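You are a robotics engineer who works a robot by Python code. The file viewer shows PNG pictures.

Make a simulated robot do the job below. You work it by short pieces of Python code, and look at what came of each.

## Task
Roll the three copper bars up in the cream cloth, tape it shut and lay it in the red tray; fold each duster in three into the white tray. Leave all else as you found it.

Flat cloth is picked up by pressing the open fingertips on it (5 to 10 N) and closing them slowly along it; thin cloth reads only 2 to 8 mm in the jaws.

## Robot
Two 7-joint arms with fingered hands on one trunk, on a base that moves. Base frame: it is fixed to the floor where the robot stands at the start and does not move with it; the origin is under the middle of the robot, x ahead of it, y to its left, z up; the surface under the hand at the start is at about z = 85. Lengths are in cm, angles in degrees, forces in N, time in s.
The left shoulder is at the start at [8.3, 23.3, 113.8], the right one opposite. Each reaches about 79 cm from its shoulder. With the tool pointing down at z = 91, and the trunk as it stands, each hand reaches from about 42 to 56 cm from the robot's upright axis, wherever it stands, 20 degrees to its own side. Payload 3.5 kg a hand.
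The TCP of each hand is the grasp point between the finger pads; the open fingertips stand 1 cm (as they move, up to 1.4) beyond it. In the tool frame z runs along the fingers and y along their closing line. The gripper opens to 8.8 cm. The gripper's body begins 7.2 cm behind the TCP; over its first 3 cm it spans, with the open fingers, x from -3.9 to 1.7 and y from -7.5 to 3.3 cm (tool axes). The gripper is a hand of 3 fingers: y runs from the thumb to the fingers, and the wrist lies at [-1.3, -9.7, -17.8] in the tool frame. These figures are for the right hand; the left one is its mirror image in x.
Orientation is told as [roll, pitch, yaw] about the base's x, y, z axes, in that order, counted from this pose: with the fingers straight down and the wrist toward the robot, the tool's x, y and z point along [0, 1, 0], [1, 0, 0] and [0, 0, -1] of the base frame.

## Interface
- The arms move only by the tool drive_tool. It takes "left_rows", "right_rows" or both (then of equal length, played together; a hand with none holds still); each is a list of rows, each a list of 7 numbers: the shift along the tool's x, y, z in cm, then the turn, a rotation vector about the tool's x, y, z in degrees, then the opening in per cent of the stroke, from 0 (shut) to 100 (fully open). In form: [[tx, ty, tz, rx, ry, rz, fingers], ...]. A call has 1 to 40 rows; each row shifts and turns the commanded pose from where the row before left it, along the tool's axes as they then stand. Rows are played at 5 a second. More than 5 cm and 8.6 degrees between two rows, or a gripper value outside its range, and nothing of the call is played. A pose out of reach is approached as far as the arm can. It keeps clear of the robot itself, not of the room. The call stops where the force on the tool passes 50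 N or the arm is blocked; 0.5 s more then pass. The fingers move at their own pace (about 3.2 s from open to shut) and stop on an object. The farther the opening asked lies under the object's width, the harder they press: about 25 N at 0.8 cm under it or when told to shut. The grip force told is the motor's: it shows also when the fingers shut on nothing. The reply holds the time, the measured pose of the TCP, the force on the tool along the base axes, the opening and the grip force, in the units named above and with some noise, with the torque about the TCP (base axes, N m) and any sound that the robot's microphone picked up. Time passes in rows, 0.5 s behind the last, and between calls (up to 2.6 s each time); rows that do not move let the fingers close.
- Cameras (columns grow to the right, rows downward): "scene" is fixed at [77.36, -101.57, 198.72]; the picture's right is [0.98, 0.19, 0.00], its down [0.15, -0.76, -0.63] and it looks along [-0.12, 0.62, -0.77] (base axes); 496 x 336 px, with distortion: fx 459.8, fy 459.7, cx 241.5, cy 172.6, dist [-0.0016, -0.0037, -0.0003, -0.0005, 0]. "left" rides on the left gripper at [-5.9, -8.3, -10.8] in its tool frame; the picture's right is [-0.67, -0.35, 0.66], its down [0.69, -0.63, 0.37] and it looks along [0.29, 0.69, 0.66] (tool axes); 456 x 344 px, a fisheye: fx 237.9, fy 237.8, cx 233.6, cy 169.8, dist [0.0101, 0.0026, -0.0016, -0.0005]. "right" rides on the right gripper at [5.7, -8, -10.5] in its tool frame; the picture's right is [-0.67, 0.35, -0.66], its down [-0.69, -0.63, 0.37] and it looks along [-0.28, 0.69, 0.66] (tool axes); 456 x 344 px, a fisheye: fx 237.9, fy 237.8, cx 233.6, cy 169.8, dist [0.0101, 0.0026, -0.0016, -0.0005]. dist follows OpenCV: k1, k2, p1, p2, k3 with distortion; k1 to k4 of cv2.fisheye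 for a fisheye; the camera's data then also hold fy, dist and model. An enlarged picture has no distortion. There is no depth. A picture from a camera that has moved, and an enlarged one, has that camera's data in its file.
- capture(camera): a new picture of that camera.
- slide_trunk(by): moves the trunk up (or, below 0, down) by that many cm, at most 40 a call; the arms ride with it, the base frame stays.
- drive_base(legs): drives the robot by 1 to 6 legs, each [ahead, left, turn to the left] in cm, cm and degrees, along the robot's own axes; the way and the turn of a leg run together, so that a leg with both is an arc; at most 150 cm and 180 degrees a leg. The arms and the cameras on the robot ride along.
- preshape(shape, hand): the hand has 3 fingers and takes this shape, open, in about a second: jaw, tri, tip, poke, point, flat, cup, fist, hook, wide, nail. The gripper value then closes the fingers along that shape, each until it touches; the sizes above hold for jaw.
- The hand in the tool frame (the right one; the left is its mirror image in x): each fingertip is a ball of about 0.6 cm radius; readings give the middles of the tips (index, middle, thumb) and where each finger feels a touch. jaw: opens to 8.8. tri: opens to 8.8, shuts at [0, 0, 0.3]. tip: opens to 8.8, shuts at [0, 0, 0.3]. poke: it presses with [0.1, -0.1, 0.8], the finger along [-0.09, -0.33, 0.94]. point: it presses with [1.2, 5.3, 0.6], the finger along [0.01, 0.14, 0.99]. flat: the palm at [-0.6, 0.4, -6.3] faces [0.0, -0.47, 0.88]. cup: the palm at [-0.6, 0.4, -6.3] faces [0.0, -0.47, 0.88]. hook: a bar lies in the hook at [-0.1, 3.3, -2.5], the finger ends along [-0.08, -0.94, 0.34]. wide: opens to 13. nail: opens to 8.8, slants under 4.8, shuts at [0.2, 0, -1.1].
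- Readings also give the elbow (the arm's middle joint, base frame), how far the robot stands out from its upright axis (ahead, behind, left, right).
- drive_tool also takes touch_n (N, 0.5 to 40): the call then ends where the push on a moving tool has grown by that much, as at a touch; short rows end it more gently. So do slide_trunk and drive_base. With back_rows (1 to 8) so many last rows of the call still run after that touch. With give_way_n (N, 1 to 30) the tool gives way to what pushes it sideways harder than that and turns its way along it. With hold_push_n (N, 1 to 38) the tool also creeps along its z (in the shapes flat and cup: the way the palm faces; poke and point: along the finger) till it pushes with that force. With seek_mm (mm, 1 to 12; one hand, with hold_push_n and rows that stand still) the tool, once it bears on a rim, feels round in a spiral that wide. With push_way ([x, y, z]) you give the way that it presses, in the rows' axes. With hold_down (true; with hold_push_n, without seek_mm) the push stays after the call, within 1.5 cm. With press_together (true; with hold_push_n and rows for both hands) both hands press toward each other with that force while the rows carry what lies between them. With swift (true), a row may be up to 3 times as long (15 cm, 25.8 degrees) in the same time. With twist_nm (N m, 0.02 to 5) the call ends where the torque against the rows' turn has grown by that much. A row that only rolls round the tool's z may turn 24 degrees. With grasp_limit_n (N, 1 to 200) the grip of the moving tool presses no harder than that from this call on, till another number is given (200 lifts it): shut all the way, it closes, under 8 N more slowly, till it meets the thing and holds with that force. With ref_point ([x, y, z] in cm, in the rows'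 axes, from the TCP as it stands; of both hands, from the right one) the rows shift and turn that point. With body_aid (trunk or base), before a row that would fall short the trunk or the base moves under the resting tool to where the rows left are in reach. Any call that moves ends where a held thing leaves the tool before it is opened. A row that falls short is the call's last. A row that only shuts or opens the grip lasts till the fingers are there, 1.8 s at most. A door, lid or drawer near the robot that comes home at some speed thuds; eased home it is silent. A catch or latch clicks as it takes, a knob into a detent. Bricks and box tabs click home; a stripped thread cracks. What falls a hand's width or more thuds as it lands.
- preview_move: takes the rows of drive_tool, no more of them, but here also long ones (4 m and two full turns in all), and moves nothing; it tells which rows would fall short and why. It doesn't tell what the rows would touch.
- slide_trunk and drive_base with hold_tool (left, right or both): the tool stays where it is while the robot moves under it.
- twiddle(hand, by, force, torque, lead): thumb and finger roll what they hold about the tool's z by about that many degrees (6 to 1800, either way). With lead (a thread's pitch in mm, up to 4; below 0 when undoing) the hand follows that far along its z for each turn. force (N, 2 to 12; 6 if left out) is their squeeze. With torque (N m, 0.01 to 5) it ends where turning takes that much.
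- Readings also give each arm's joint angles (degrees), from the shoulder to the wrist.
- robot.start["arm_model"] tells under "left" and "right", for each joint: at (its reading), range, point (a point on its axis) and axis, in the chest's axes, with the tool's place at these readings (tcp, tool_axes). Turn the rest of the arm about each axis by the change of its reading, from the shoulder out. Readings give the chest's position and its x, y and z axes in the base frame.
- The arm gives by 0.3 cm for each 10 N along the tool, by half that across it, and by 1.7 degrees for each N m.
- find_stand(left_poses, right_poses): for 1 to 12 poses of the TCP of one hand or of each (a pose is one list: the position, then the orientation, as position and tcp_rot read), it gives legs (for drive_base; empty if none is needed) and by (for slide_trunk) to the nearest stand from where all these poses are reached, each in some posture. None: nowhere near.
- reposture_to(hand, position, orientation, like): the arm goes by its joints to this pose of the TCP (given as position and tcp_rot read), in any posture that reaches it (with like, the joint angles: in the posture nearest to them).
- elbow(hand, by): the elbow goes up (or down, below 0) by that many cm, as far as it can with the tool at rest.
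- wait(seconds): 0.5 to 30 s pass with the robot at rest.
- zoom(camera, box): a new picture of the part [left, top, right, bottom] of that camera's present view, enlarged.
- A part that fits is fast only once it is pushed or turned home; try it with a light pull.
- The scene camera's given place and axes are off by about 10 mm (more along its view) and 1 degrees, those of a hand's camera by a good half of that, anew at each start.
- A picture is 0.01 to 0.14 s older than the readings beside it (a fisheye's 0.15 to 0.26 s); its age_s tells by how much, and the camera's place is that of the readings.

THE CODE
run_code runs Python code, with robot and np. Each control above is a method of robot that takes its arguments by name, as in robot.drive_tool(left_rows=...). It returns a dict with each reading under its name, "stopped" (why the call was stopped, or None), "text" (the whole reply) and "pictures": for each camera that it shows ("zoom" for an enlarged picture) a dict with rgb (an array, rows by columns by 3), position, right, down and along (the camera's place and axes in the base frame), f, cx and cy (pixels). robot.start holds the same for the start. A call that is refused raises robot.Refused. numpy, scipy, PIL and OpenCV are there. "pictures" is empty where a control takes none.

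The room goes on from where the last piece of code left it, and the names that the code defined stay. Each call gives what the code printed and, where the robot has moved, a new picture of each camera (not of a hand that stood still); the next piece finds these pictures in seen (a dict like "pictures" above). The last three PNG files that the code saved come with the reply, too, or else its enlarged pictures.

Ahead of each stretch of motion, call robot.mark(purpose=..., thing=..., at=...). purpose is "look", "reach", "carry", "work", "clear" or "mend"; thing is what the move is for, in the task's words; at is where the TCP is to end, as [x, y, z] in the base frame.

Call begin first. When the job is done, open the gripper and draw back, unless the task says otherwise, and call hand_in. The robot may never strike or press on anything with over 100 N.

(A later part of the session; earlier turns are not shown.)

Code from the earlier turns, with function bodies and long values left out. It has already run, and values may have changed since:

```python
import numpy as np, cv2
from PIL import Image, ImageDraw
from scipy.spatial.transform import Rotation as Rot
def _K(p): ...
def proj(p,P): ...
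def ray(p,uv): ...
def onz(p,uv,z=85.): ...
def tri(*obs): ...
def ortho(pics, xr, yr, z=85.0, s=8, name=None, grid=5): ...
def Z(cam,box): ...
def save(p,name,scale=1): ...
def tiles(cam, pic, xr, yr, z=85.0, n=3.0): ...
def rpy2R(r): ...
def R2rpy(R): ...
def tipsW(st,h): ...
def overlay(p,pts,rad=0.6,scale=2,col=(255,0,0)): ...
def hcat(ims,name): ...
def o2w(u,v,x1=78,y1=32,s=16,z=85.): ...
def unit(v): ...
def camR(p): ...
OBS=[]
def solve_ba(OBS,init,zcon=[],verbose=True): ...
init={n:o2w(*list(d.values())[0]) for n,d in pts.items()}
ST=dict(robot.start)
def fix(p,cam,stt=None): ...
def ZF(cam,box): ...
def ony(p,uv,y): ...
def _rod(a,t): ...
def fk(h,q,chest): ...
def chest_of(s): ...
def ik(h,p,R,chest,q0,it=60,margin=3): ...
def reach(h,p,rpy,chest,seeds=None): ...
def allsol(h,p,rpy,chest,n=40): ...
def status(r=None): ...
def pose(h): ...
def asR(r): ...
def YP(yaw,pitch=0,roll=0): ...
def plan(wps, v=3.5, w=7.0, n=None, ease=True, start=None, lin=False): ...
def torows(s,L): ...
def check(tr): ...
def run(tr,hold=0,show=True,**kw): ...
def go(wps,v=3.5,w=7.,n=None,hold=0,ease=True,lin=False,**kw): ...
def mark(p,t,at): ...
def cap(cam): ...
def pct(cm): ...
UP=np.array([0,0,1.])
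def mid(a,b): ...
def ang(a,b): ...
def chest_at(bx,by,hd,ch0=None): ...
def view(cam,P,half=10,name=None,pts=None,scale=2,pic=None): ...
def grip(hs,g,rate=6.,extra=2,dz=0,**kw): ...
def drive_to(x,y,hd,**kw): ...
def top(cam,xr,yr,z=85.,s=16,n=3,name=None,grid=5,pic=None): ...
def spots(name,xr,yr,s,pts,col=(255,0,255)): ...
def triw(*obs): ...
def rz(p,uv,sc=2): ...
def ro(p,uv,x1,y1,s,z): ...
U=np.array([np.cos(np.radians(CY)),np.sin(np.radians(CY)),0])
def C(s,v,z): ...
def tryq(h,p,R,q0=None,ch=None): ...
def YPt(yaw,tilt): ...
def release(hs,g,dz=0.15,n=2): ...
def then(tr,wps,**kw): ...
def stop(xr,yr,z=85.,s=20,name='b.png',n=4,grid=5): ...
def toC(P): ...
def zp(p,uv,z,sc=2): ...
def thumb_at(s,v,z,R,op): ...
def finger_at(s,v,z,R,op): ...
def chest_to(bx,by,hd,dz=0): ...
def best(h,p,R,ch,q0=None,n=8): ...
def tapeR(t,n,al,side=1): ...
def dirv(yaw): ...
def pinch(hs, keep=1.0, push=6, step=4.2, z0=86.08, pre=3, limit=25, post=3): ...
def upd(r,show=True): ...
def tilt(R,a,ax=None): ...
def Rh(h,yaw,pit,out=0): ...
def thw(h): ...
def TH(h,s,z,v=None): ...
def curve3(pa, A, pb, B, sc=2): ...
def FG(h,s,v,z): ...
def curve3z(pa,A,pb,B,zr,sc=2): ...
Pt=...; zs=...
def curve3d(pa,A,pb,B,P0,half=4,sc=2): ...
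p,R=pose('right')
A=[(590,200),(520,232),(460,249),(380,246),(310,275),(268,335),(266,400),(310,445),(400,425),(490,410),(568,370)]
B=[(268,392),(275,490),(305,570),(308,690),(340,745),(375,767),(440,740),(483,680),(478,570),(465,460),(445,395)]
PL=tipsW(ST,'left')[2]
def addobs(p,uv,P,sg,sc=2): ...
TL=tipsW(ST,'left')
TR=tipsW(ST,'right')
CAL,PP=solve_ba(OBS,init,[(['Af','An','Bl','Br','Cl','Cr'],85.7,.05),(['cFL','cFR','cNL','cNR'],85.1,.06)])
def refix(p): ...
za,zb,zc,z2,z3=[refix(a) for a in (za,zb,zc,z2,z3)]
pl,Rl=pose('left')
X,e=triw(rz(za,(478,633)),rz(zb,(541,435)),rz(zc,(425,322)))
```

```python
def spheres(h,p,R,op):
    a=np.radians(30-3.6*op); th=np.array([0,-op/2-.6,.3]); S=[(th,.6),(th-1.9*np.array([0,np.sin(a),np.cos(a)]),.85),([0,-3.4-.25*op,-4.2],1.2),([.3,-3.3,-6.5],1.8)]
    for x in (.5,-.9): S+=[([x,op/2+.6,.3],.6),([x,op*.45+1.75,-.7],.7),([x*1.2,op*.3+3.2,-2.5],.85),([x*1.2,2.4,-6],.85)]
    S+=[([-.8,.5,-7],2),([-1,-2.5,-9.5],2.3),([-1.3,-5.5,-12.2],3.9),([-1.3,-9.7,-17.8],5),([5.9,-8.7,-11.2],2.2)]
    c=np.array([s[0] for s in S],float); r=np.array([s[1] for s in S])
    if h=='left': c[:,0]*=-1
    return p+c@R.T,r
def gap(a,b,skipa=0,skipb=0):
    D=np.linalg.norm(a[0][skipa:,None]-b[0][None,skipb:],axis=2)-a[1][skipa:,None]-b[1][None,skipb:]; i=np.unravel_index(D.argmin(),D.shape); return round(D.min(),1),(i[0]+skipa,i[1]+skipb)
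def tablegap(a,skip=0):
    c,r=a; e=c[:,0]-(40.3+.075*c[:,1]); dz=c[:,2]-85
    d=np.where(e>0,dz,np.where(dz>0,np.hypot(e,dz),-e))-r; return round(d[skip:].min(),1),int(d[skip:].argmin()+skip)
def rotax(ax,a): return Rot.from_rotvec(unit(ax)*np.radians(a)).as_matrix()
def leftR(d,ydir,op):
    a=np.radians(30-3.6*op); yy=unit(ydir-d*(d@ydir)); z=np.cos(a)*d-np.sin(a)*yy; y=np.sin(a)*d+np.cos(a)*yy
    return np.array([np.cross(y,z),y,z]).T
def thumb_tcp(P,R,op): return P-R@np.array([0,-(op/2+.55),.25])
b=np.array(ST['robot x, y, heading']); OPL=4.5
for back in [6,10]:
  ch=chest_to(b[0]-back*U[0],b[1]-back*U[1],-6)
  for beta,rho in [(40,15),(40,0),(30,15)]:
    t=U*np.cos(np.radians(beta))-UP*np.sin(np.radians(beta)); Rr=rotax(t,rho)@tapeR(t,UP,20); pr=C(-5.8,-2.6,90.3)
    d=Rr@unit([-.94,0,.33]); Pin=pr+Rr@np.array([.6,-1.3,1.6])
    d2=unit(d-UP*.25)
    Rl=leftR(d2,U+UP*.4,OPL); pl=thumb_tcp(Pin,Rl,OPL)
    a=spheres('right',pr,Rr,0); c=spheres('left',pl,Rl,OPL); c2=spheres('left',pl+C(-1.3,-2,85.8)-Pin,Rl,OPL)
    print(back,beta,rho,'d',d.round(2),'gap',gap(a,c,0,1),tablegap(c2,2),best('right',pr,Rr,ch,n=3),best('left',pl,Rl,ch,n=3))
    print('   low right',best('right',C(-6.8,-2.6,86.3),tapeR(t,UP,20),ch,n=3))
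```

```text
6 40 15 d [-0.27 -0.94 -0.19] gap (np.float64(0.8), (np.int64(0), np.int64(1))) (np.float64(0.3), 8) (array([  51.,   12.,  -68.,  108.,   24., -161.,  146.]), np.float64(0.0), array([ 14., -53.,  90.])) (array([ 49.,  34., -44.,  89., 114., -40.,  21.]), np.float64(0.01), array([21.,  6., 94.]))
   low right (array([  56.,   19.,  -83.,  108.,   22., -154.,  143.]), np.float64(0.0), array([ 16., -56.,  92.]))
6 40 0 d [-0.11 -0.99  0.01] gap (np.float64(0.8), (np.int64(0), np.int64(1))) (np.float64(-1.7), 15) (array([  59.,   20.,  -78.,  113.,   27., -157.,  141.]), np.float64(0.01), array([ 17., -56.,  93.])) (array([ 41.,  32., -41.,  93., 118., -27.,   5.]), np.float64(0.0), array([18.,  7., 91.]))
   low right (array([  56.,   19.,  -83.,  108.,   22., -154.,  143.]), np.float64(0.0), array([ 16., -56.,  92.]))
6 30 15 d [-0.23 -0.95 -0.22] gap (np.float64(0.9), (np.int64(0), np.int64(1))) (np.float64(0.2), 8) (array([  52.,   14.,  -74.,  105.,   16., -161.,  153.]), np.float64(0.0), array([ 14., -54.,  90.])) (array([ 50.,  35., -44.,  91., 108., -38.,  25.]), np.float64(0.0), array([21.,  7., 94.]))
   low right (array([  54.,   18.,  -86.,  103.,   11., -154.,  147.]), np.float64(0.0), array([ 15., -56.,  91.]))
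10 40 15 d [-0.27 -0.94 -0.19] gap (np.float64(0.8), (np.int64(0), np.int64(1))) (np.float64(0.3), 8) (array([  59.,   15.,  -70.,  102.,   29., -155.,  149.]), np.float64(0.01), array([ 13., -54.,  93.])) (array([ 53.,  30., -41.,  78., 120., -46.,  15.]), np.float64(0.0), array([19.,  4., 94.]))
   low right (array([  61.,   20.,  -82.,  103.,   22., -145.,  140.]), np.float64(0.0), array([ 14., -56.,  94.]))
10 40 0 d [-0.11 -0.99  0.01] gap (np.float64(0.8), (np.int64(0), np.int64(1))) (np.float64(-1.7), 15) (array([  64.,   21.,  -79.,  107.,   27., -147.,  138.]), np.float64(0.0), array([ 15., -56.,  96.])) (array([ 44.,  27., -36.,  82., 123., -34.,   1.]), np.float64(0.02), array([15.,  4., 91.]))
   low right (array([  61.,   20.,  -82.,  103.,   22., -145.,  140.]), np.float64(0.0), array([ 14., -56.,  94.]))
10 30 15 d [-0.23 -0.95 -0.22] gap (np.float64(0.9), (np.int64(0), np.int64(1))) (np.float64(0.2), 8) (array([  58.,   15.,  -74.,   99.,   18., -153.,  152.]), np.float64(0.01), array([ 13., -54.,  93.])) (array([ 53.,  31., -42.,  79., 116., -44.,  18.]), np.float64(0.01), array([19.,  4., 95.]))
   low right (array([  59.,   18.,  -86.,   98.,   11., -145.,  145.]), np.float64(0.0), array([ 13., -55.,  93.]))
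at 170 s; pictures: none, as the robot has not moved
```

```python
beta,rho=35,15
t=unit(rotax(UP,7)@(U*np.cos(np.radians(beta))-UP*np.sin(np.radians(beta)))); Rr=rotax(t,rho)@tapeR(t,UP,20); pr=C(-5.8,-3.2,90.3)
d=Rr@unit([-.94,0,.33]); Pin=pr+Rr@np.array([.6,-1.3,1.6]); d2=unit(d-UP*.2)
Rl=leftR(d2,U+UP*.45,OPL); pl=thumb_tcp(Pin,Rl,OPL)
mark('mend','tape',pr)
r=upd(robot.drive_base(legs=[[-9,3,0]]),show=False); print(ST['robot x, y, heading'],ST['left_position'],ST['right_position'])
W={'right':[(pr+UP*2.5,Rr),(pr,Rr)],'left':[(pl-d*6+UP*1.5,Rl,pct(OPL)),(pl-d*2.6,Rl)]}
tr=plan(W,v=[2,1.2],w=6); t_=check(tr)
print(min(gap(spheres('right',a[0],a[1],0),spheres('left',c[0],c[1],c[2]*.088))[0] for a,c in zip(tr['right'],tr['left'])),min(tablegap(spheres('left',c[0],c[1],c[2]*.088))[0] for c in tr['left']))
```

```text
[-13.9, -22.63, -6.5] [33.61, -16.33, 93.9] [33.7, -31.31, 96.45]
preview(16 rows): every row is in reach
left fingertips at the last pose, as now bent (base frame): [[39.6, -34.2, 90.2], [40.3, -33.7, 89.1], [38.0, -32.8, 89.3]]
right fingertips at the last pose, as now bent (base frame): [[36.4, -34.6, 90.4], [35.4, -35.8, 90.2], [35.7, -34.8, 89.7]]
1.9 3.4
at 172 s; pictures: scene, right, left
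```

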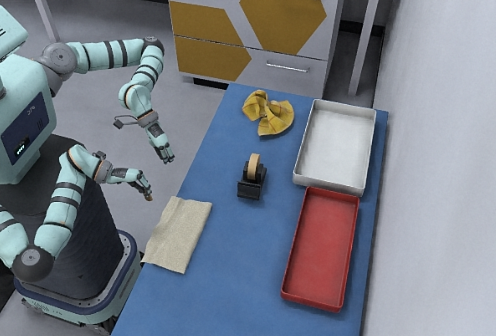

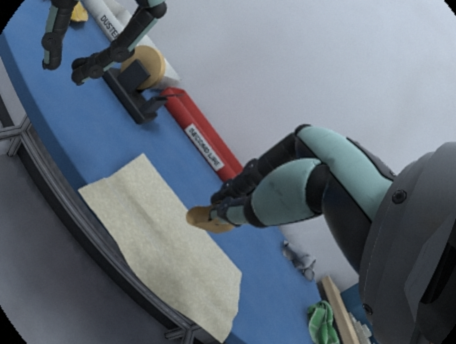

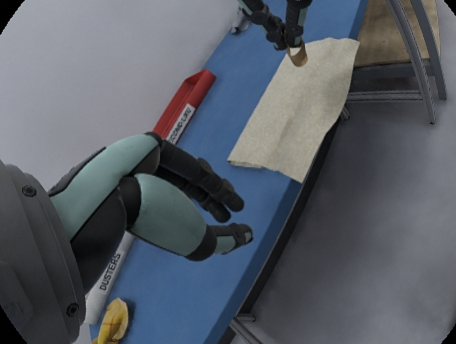

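```python
r=run(tr,grasp_limit_n=7)
def three(P,hs=7,hr=4,hl=4,pts=None):
    global zs,z3,z2
    zs=view('scene',P,hs,'a.png',pts); z3=view('right',P,hr,'b.png',pts); z2=view('left',P,hl,'c.png',pts)
three(Pin,pts=[Pin,tipsW(ST,'left')[2]])
```

```text
t 176.1 stopped: None | base [-13.88, -22.64, -6.5]
  l [39.03, -33.21, 89.73] [-62.0, -13.8, -29.4] F [2.7, 3.7, -2.6] open 4.41 grip 0.1 q [48, 30, -39, 88, 104, -37, 22]
  r [35.65, -34.94, 90.33] [0.0, -52.3, -23.6] F [1.2, 1.8, 2.4] open 0.0 grip 7.0 q [54, 26, -72, 114, 12, -141, 139]
  > left joints allow a turn about the tool's z of: [80.0, -10.0]
  > right joints allow a turn about the tool's z of: [60.0, -140.0]
at 176 s; pictures: scene, right, left, a.png, b.png, c.png
```

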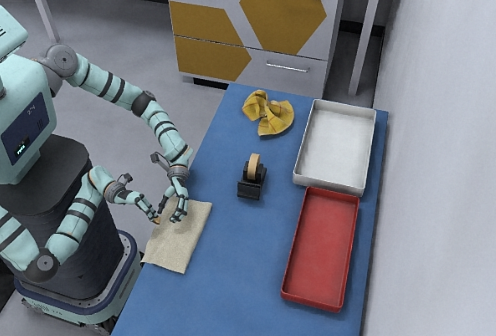

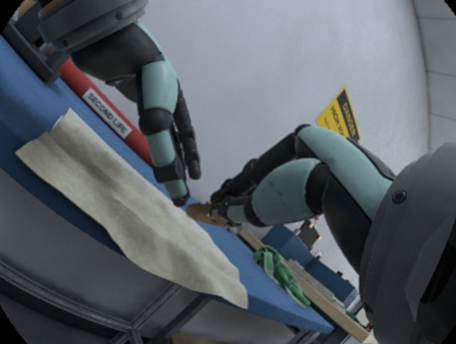

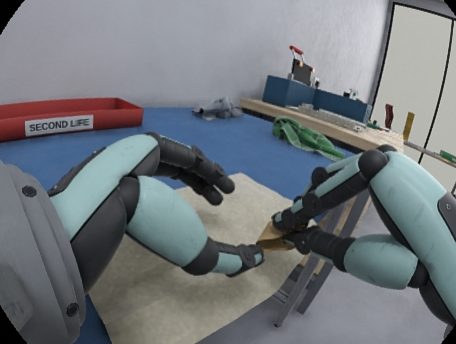

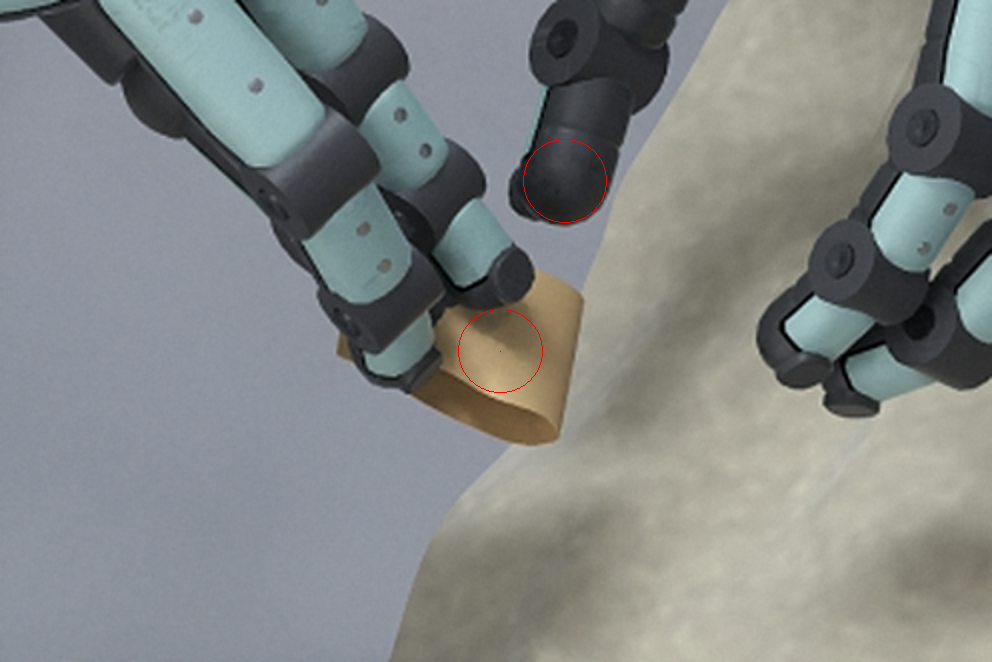

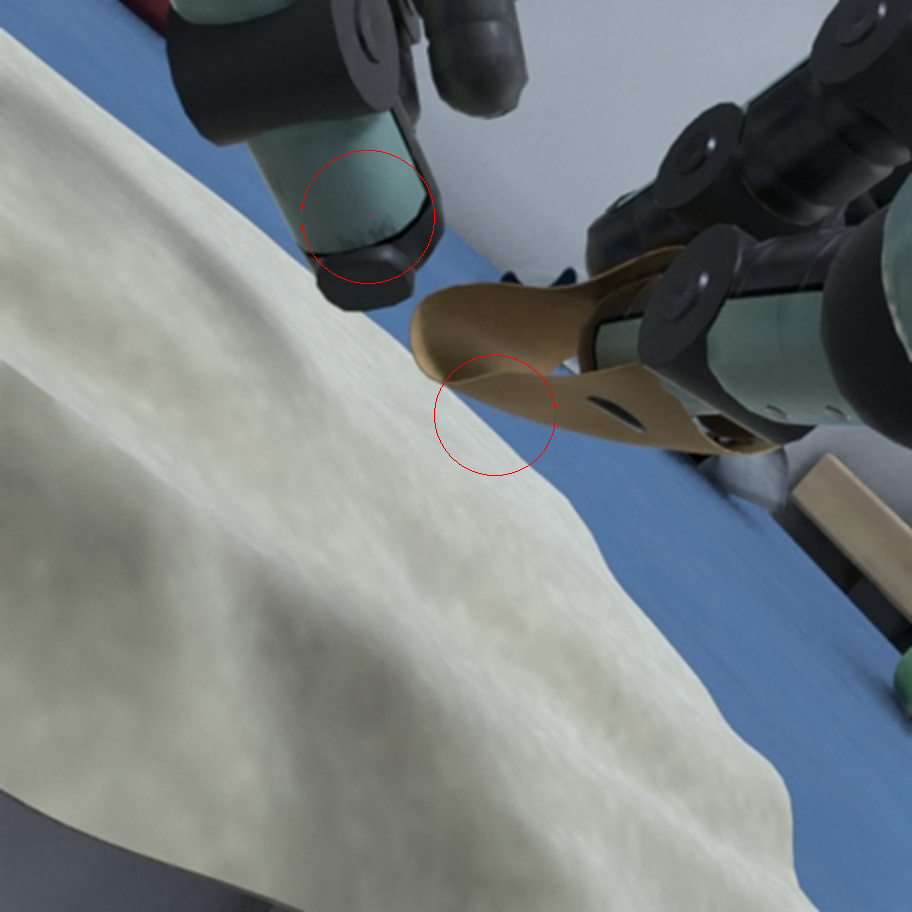

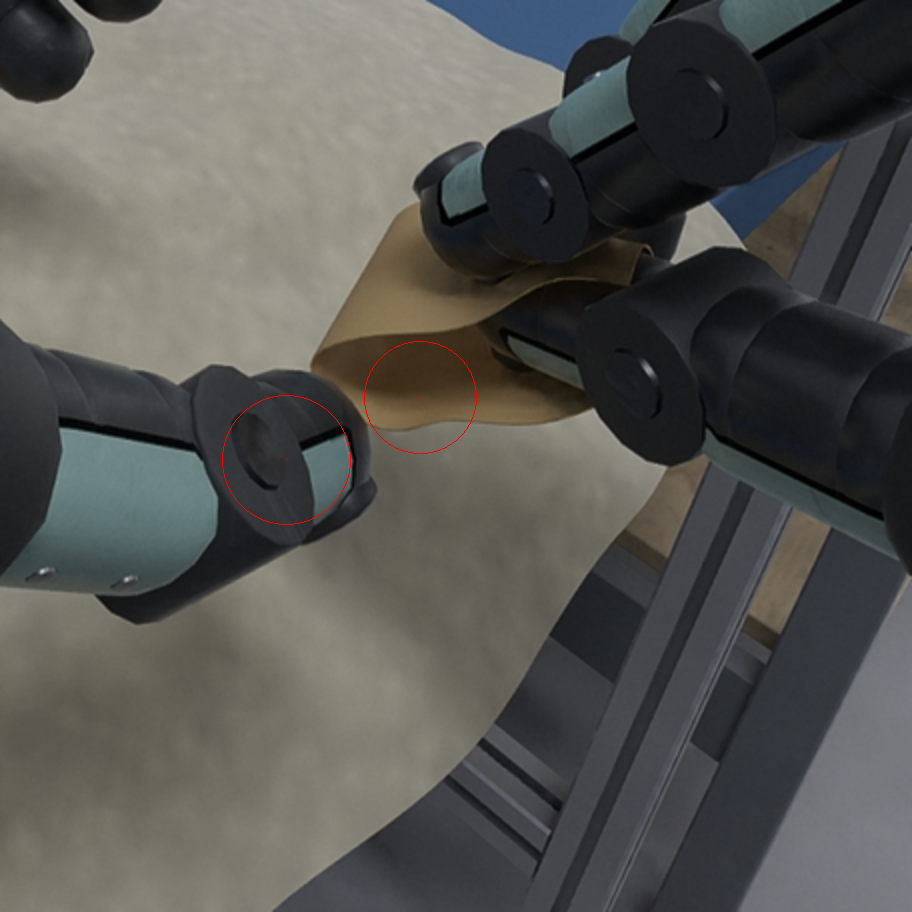

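```python
p,R=pose('right')
A=[(680,247),(600,277),(560,289),(470,283),(420,300),(412,340),(430,375),(450,383),(500,373),(570,375),(640,363)]
B=[(650,250),(560,283),(470,325),(380,335),(315,360),(325,390),(370,428),(450,422),(540,422),(590,408)]
for a,Xs in zip(A,curve3d(z3,A,z2,B,Pin)): print(a,[(R.T@(X-p)).round(2) for X in Xs])
X,e=triw(rz(z3,(480,330)),rz(z2,(395,378))); print('mouth',R.T@(X-p),e)
X2,e=triw(rz(z3,(412,335)),rz(z2,(313,362)),rz(zs,(583,297))); print('apex',R.T@(X2-p),e)
X3,e=triw(rz(z3,(372,213)),rz(z2,(305,438)),rz(zs,(566,180))); print('left thumb',R.T@(X3-p),e,R.T@(tipsW(ST,'left')[2]-p))
print(ST['right_fingertips'])
```

```text
(680, 247) [array([ 0.85, -0.19, -0.76])]
(600, 277) [array([ 1.47, -1.19, -0.96]), array([ 1.05, -0.45,  0.04])]
(560, 289) [array([ 1.54, -1.21, -0.47]), array([ 1.15, -0.52,  0.51])]
(470, 283) [array([ 1.98, -1.22,  0.38]), array([ 1.68, -0.63,  1.28])]
(420, 300) [array([ 1.94, -1.01,  1.48])]
(412, 340) [array([ 1.64, -1.1 ,  1.95])]
(430, 375) [array([ 1.35, -1.36,  1.78]), array([ 1.07, -0.88,  2.6 ])]
(450, 383) [array([ 1.25, -1.47,  1.46]), array([ 0.87, -0.85,  2.52])]
(500, 373) [array([ 1.11, -1.41,  0.85]), array([ 0.66, -0.71,  1.99])]
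(570, 375) [array([ 0.81, -1.41,  0.11]), array([ 0.32, -0.68,  1.23])]
(640, 363) [array([ 0.58, -1.29, -0.58]), array([ 0.02, -0.48,  0.58])]
mouth [ 1.34 -1.    1.14] [0.05 0.05]
apex [ 1.74 -0.89  1.91] [0.19 0.13 0.16]
left thumb [ 2.96 -1.17  0.55] [0.09 0.12 0.05] [ 3.04 -1.29  0.57]
[[0.56, 0.39, 0.41], [-0.82, -0.04, 0.28], [0.04, -0.41, 0.41]]
at 176 s; pictures: none, as the robot has not moved
```

```python
def Lth(q):
    # left TCP that puts the left thumb tip at q in the right tool's frame
    p,R=pose('right'); pl,Rl=pose('left'); return pl+(p+R@np.array(q,float))-(pl+Rl@THL)
THL=np.array(ST['left_fingertips'][2])+np.array([0,.1,0]); print(THL)
r=go({'left':[(Lth([2.4,-1.0,.9]),None),(Lth([1.55,-.95,1.15]),None)]},v=[.35,.25],ease=False,hold=1)
three(Pin,hr=3.5,hl=3.5)
```

```text
[ 0.   -2.74  0.2 ]
t 178.0 stopped: None | base [-13.88, -22.64, -6.5]
  l [39.03, -34.77, 89.62] [-62.0, -13.9, -29.5] F [2.6, 3.3, -4.4] open 4.73 grip 0.1 q [49, 28, -40, 86, 102, -36, 22]
  r [35.65, -34.96, 90.33] [0.0, -52.3, -23.6] F [1.4, 1.2, 1.9] open 0.0 grip 7.0 q [54, 26, -72, 114, 12, -141, 139]
  > left joints allow a turn about the tool's z of: [70.0, 0.0]
at 178 s; pictures: scene, left, a.png, b.png, c.png
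```

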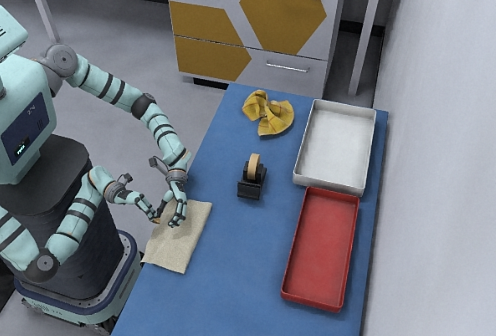

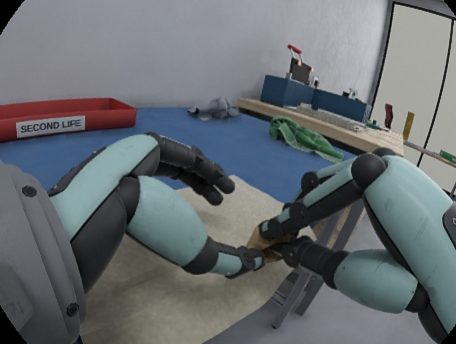

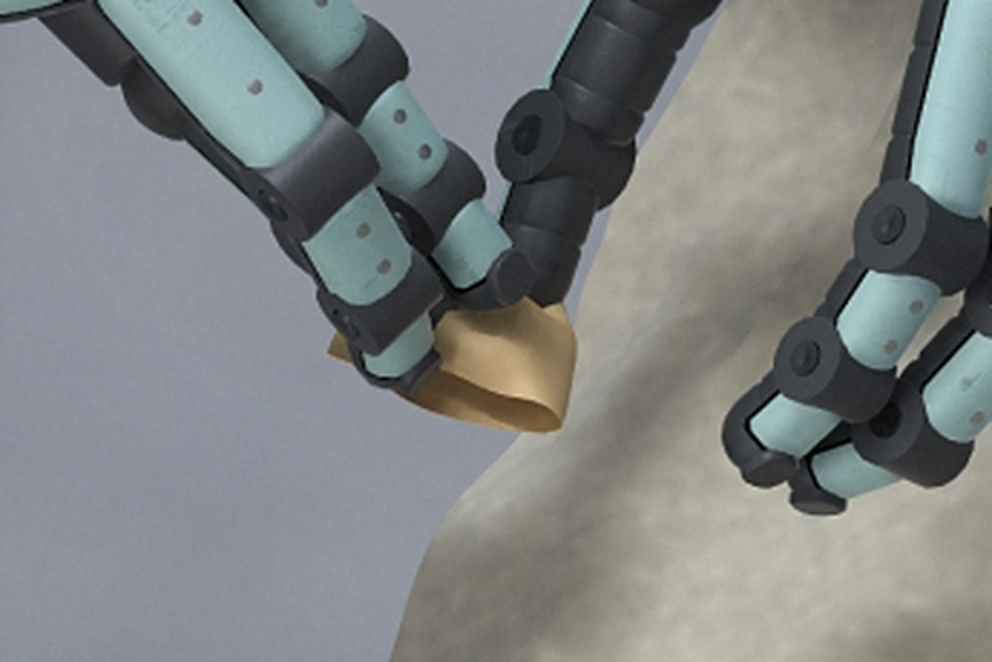

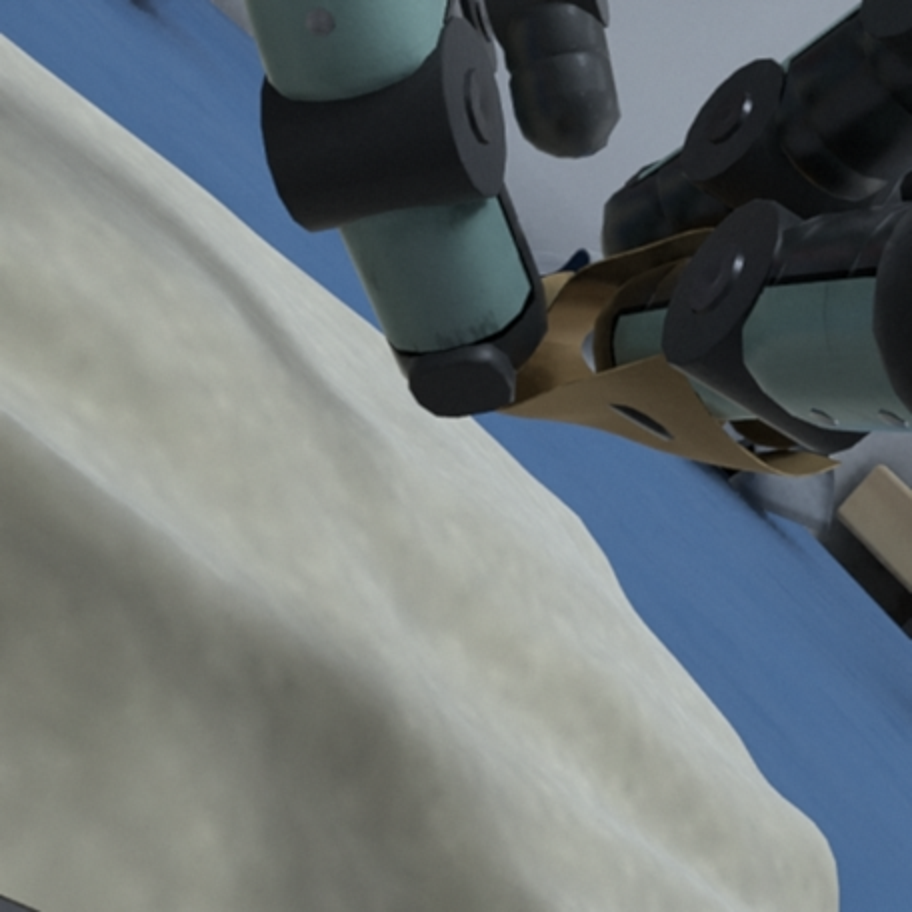

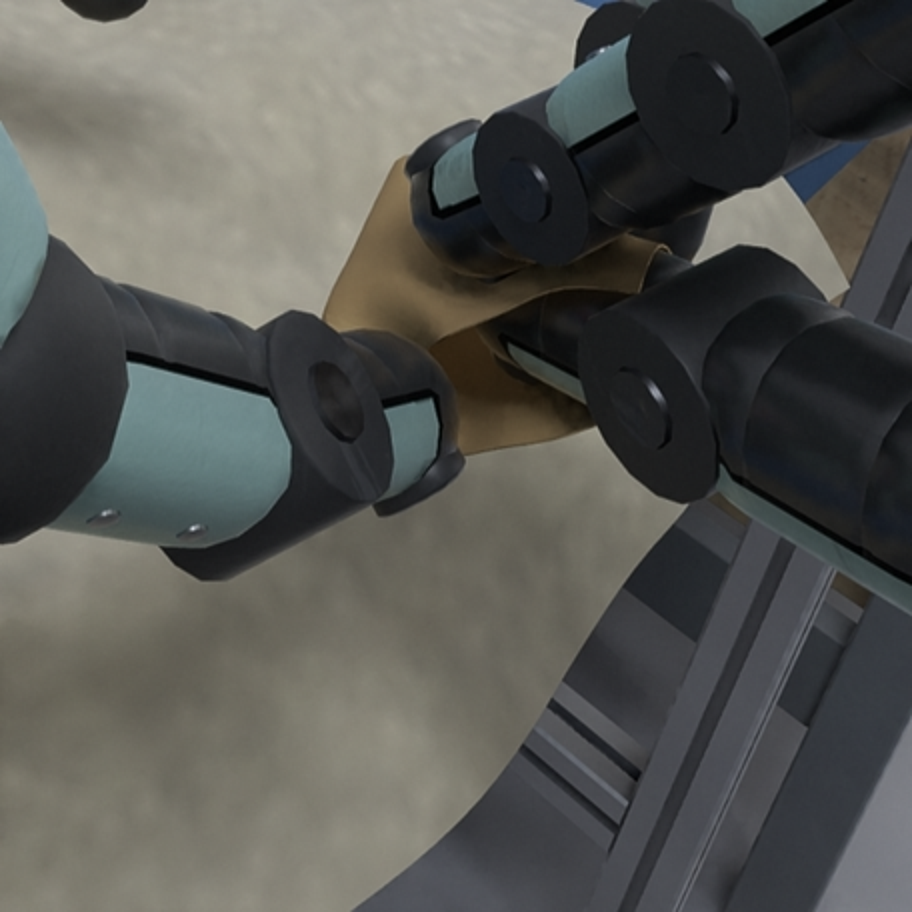

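```python
r=go({'left':[(Lth([1.15,-1.5,1.2]),None),(Lth([.85,-2.3,1.15]),None)]},v=[.25,.25],ease=False,hold=1)
three(Pin,hr=3.8,hl=3.8)
```

```text
t 180.1 stopped: None | base [-13.88, -22.64, -6.5]
  l [37.83, -35.11, 88.55] [-62.0, -13.9, -29.5] F [4.4, 2.8, -3.1] open 4.47 grip 0.0 q [47, 28, -41, 88, 100, -34, 23]
  r [35.64, -34.94, 90.33] [0.0, -52.3, -23.7] F [1.5, 1.8, 0.9] open 0.0 grip 6.5 q [54, 26, -72, 114, 12, -141, 139]
  > left joints allow a turn about the tool's z of: [80.0, 0.0]
at 180 s; pictures: scene, left, a.png, b.png, c.png
```

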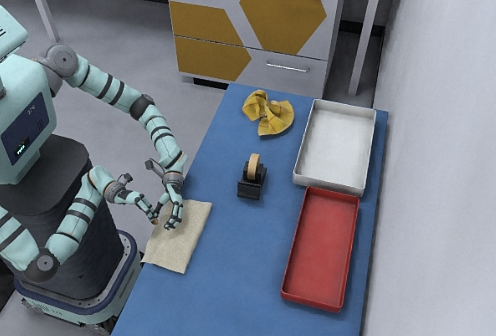

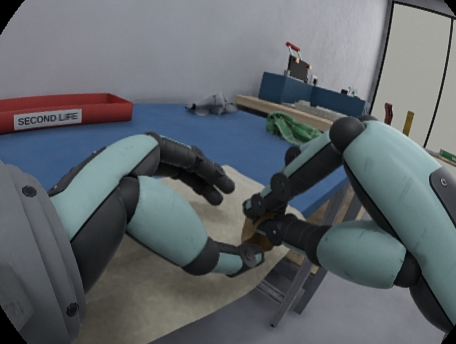

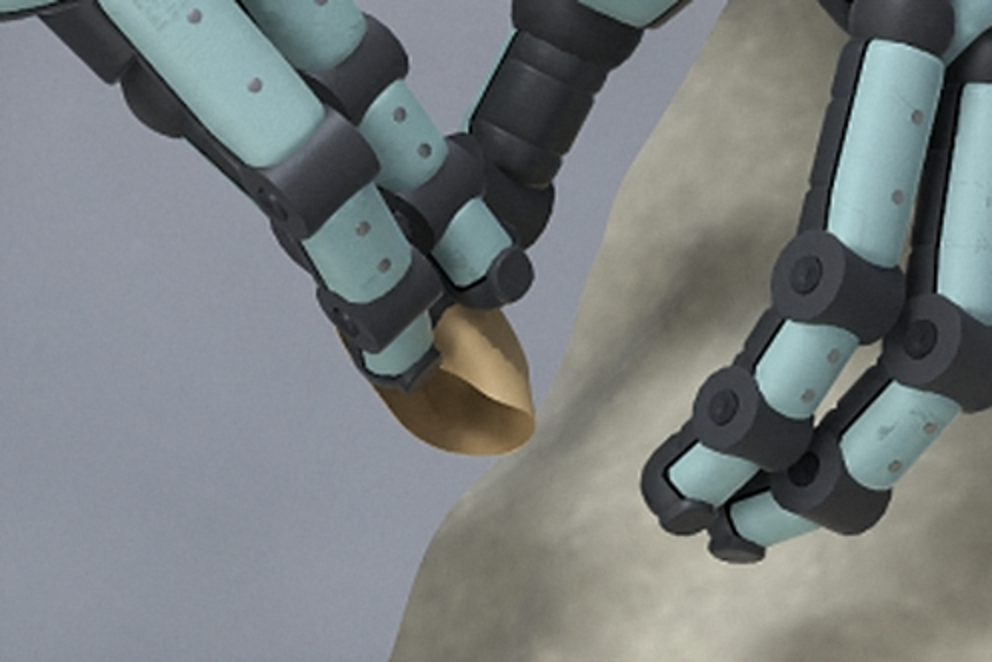

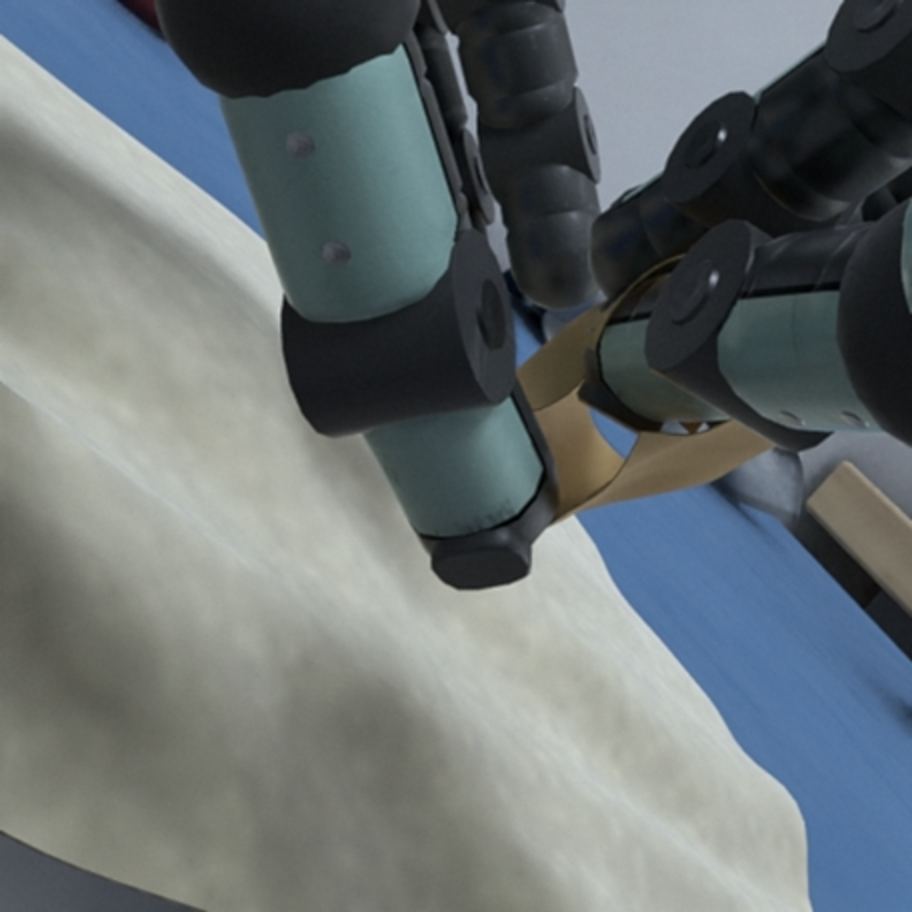

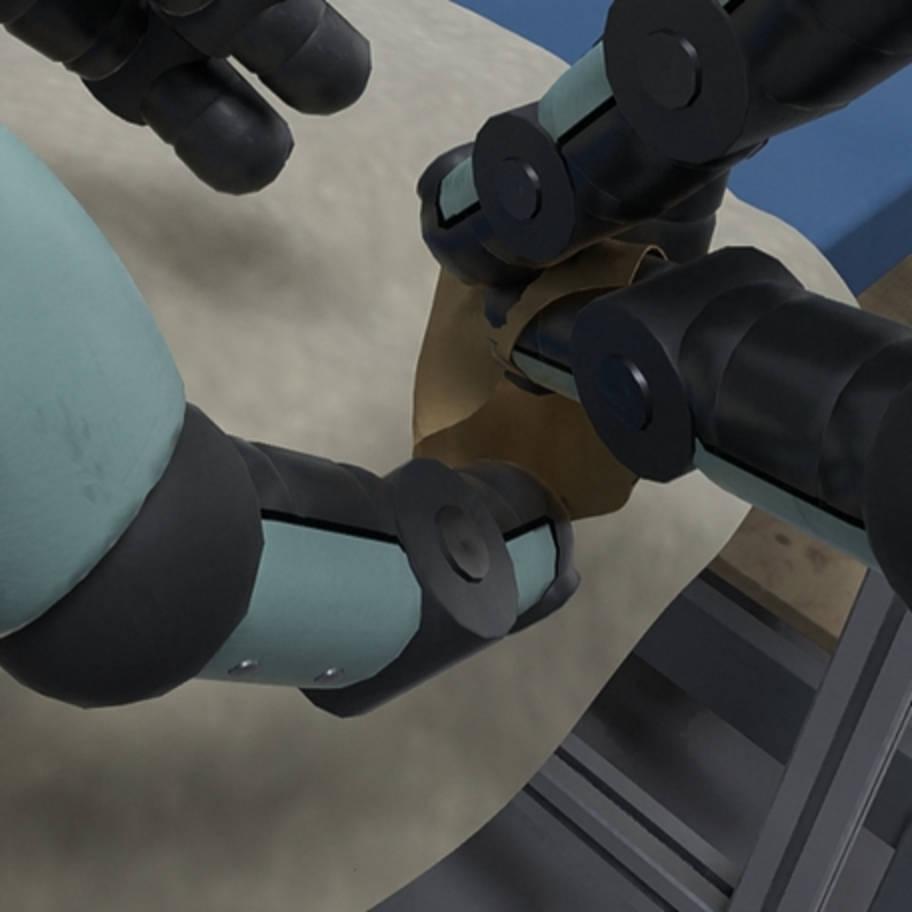

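```python
r=go({'left':[(Lth([.45,-2.9,1.35]),None),(Lth([.4,-3.3,2.0]),None)]},v=[.25,.25],ease=False,hold=1)
three(Pin-UP*.5,hr=4,hl=4)
```

```text
t 181.6 stopped: None | base [-13.88, -22.64, -6.5]
  l [37.85, -35.49, 87.19] [-62.0, -13.8, -29.5] F [3.9, 3.4, -2.4] open 4.45 grip 0.1 q [46, 26, -40, 85, 101, -34, 19]
  r [35.65, -34.95, 90.32] [0.0, -52.3, -23.7] F [2.1, 2.4, 1.2] open 0.0 grip 6.8 q [54, 26, -72, 114, 12, -141, 139]
  > left joints allow a turn about the tool's z of: [70.0, 0.0]
at 182 s; pictures: scene, left, a.png, b.png, c.png
```

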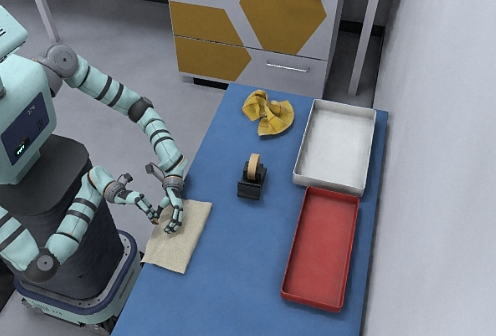

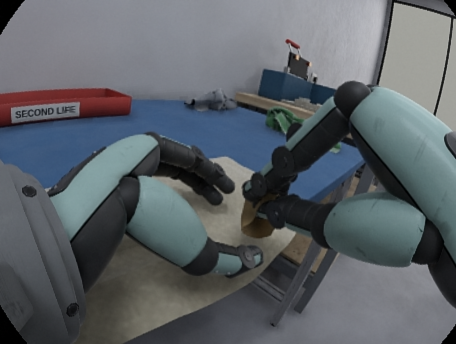

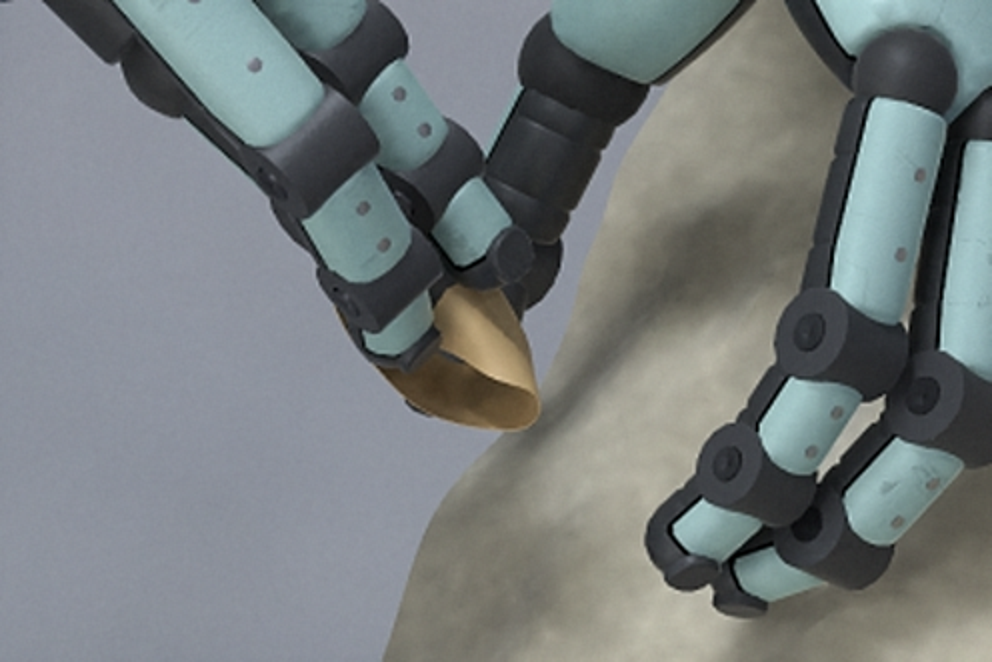

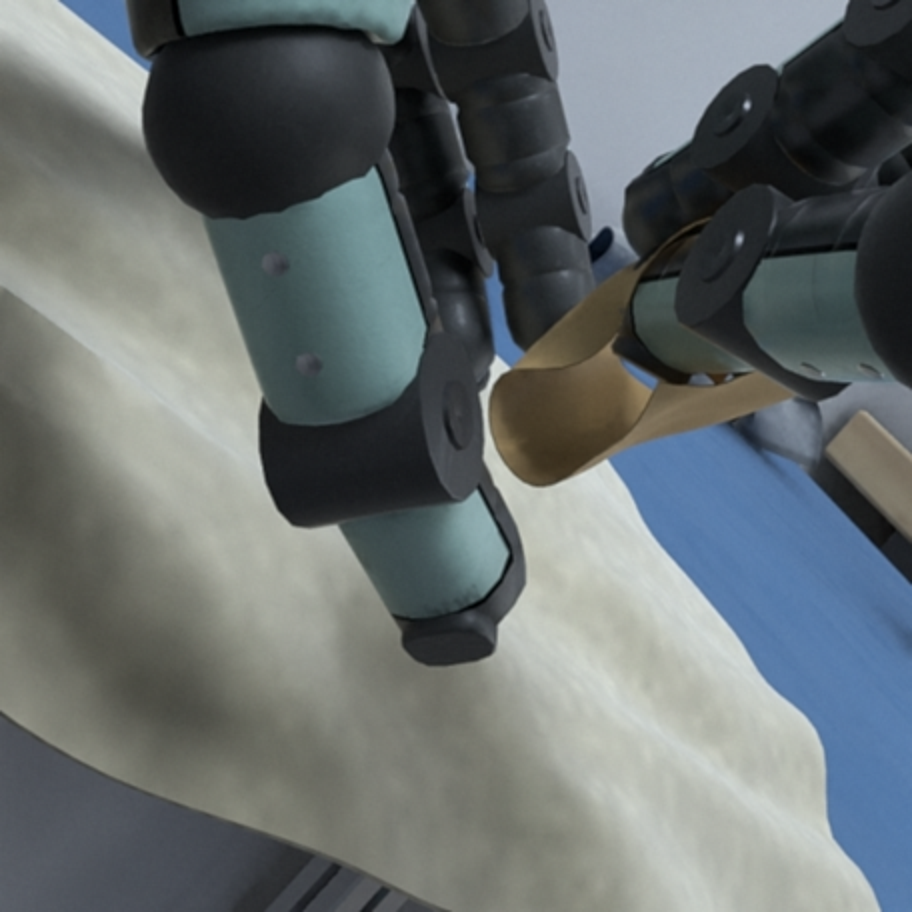

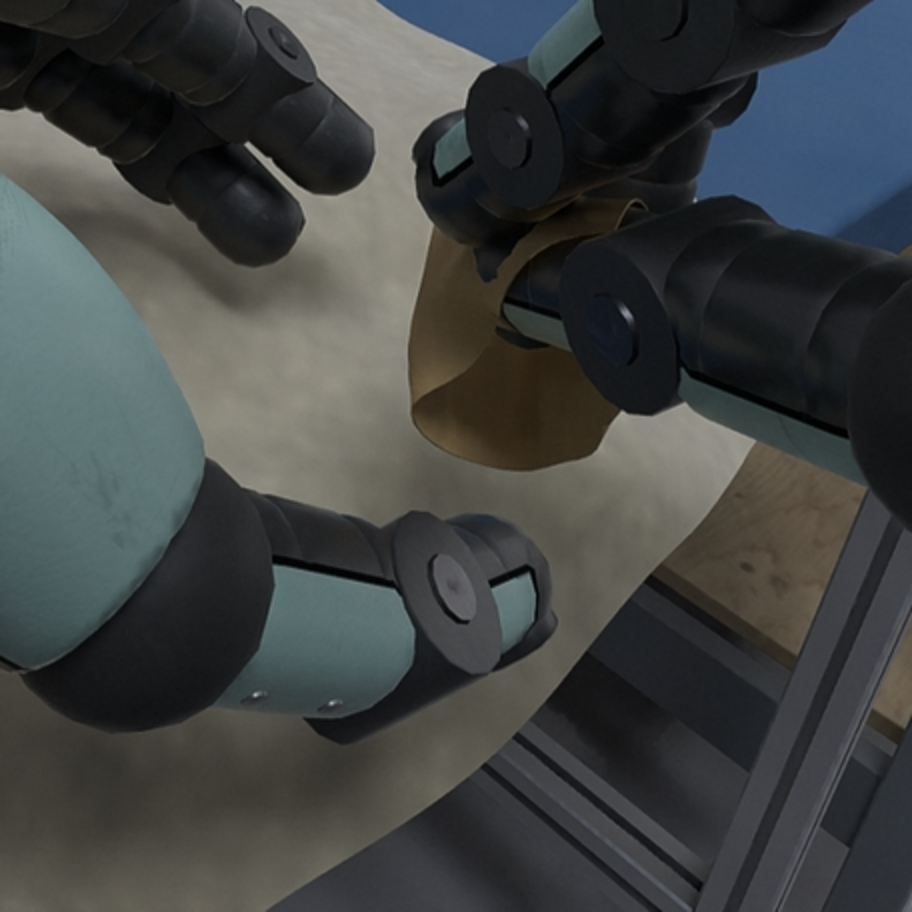

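```python
p,R=pose('right'); Pq=p+R@np.array([0,-1.4,0])
z3=view('right',Pq,1.9,'b.png'); z2=view('left',Pq,2.2,'c.png')
def bright(name,g=.6):
    im=np.array(Image.open(name).convert('RGB'))/255.; Image.fromarray((im**g*255).astype(np.uint8)).save(name)
bright('b.png'); bright('c.png')
```

```text
at 182 s; pictures: b.png, c.png
```

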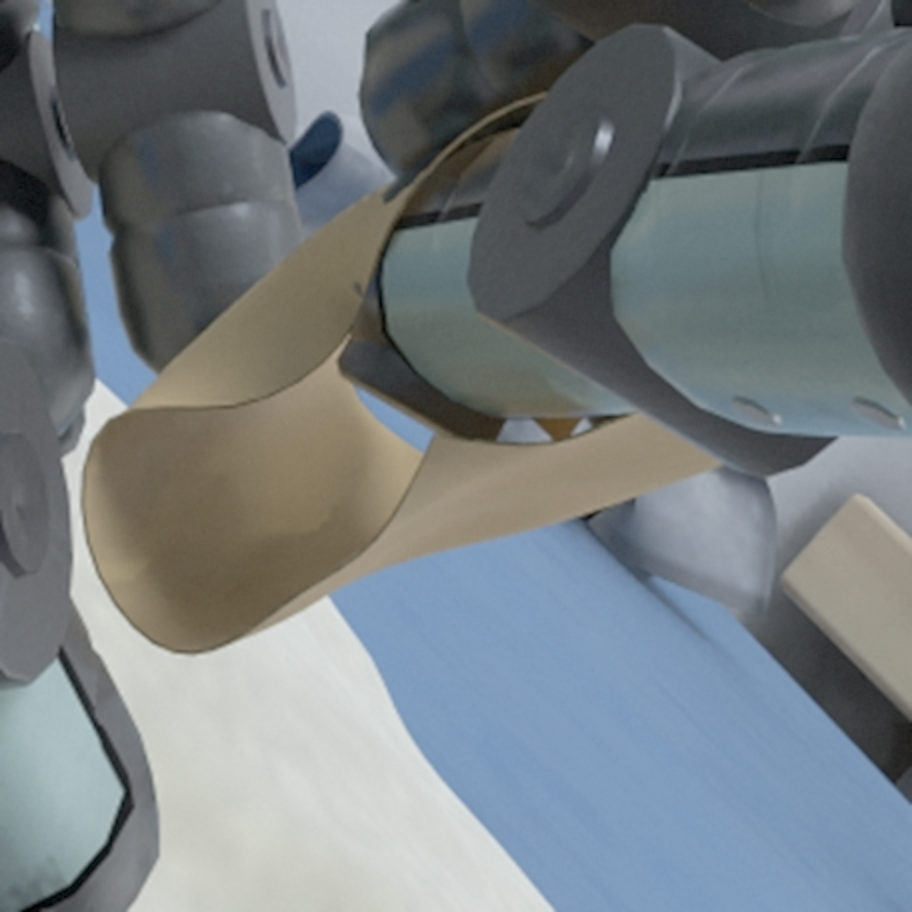

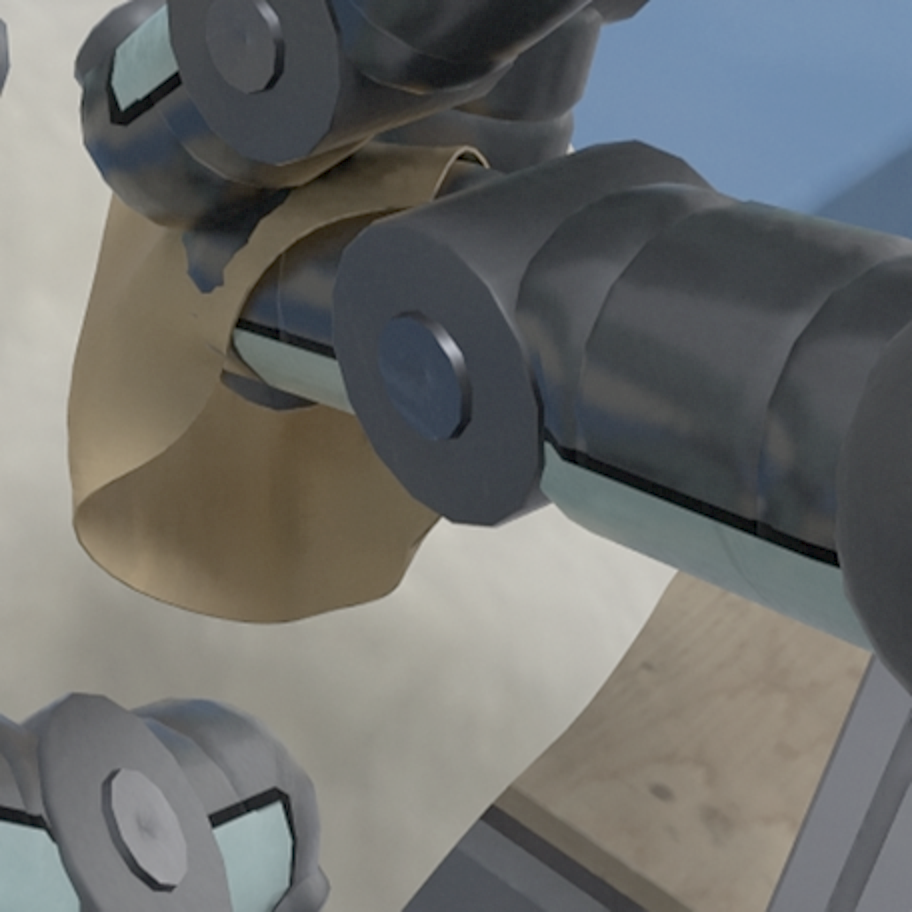

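```python
print(pose('right'), pose('left'))
```

```text
(array([ 35.65, -34.95,  90.32]), array([[ 0.4 ,  0.56,  0.72],
       [ 0.92, -0.25, -0.32],
       [-0.  ,  0.79, -0.61]])) (array([ 37.85, -35.49,  87.19]), array([[ 0.41,  0.85, -0.34],
       [ 0.3 , -0.48, -0.82],
       [-0.86,  0.24, -0.46]]))
at 182 s; pictures: none, as the robot has not moved
```

```python
p,R=pose('right')
P=p+R@np.array([0.2,-1.2,1.0])
three(P,4,3,3)
print(ST['text'] if 'text' in ST else ST)
```

```text
time: 181.6
left_position: [37.85, -35.49, 87.19]
left_tcp_rot: [-62.0, -13.8, -29.5]
left_ft_force: [3.9, 3.4, -2.4]
left_torque: [-0.35, 0.07, -0.45]
left_opening: 4.45
left_grip_force: 0.1
left_shape: jaw
left_fingertips: [[-0.53, 2.8, 0.27], [0.89, 2.8, 0.34], [0.01, -2.87, 0.16]]
left_joint angles: [46.4, 25.7, -40.4, 85.4, 100.9, -34.1, 19.2]
left_elbow: [17.1, 5.9, 91.1]
right_position: [35.65, -34.95, 90.32]
right_tcp_rot: [0.0, -52.3, -23.7]
right_ft_force: [2.1, 2.4, 1.2]
right_torque: [0.18, -0.02, -0.28]
right_opening: 0.0
right_grip_force: 6.8
right_shape: jaw
right_fingertips: [[0.56, 0.39, 0.41], [-0.82, -0.04, 0.28], [0.04, -0.41, 0.41]]
right_joint angles: [53.9, 25.8, -72.3, 114.0, 12.3, -141.2, 138.8]
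right_elbow: [12.3, -56.5, 92.7]
left joints allow a turn about the tool's z of: [70.0, 0.0]
trunk travel left (down, up): [-20.3, 25.2]
robot x, y, heading: [-13.88, -22.64, -6.5]
stands out: [59.0, 26.0, 40.0, 36.0]
chest position: [-11.35, -23.09, 112.46]
chest axes: [[0.9793, -0.1088, -0.1707], [0.1104, 0.9939, -0.0002], [0.1696, -0.0187, 0.9853]]
at 182 s; pictures: a.png, b.png, c.png
```

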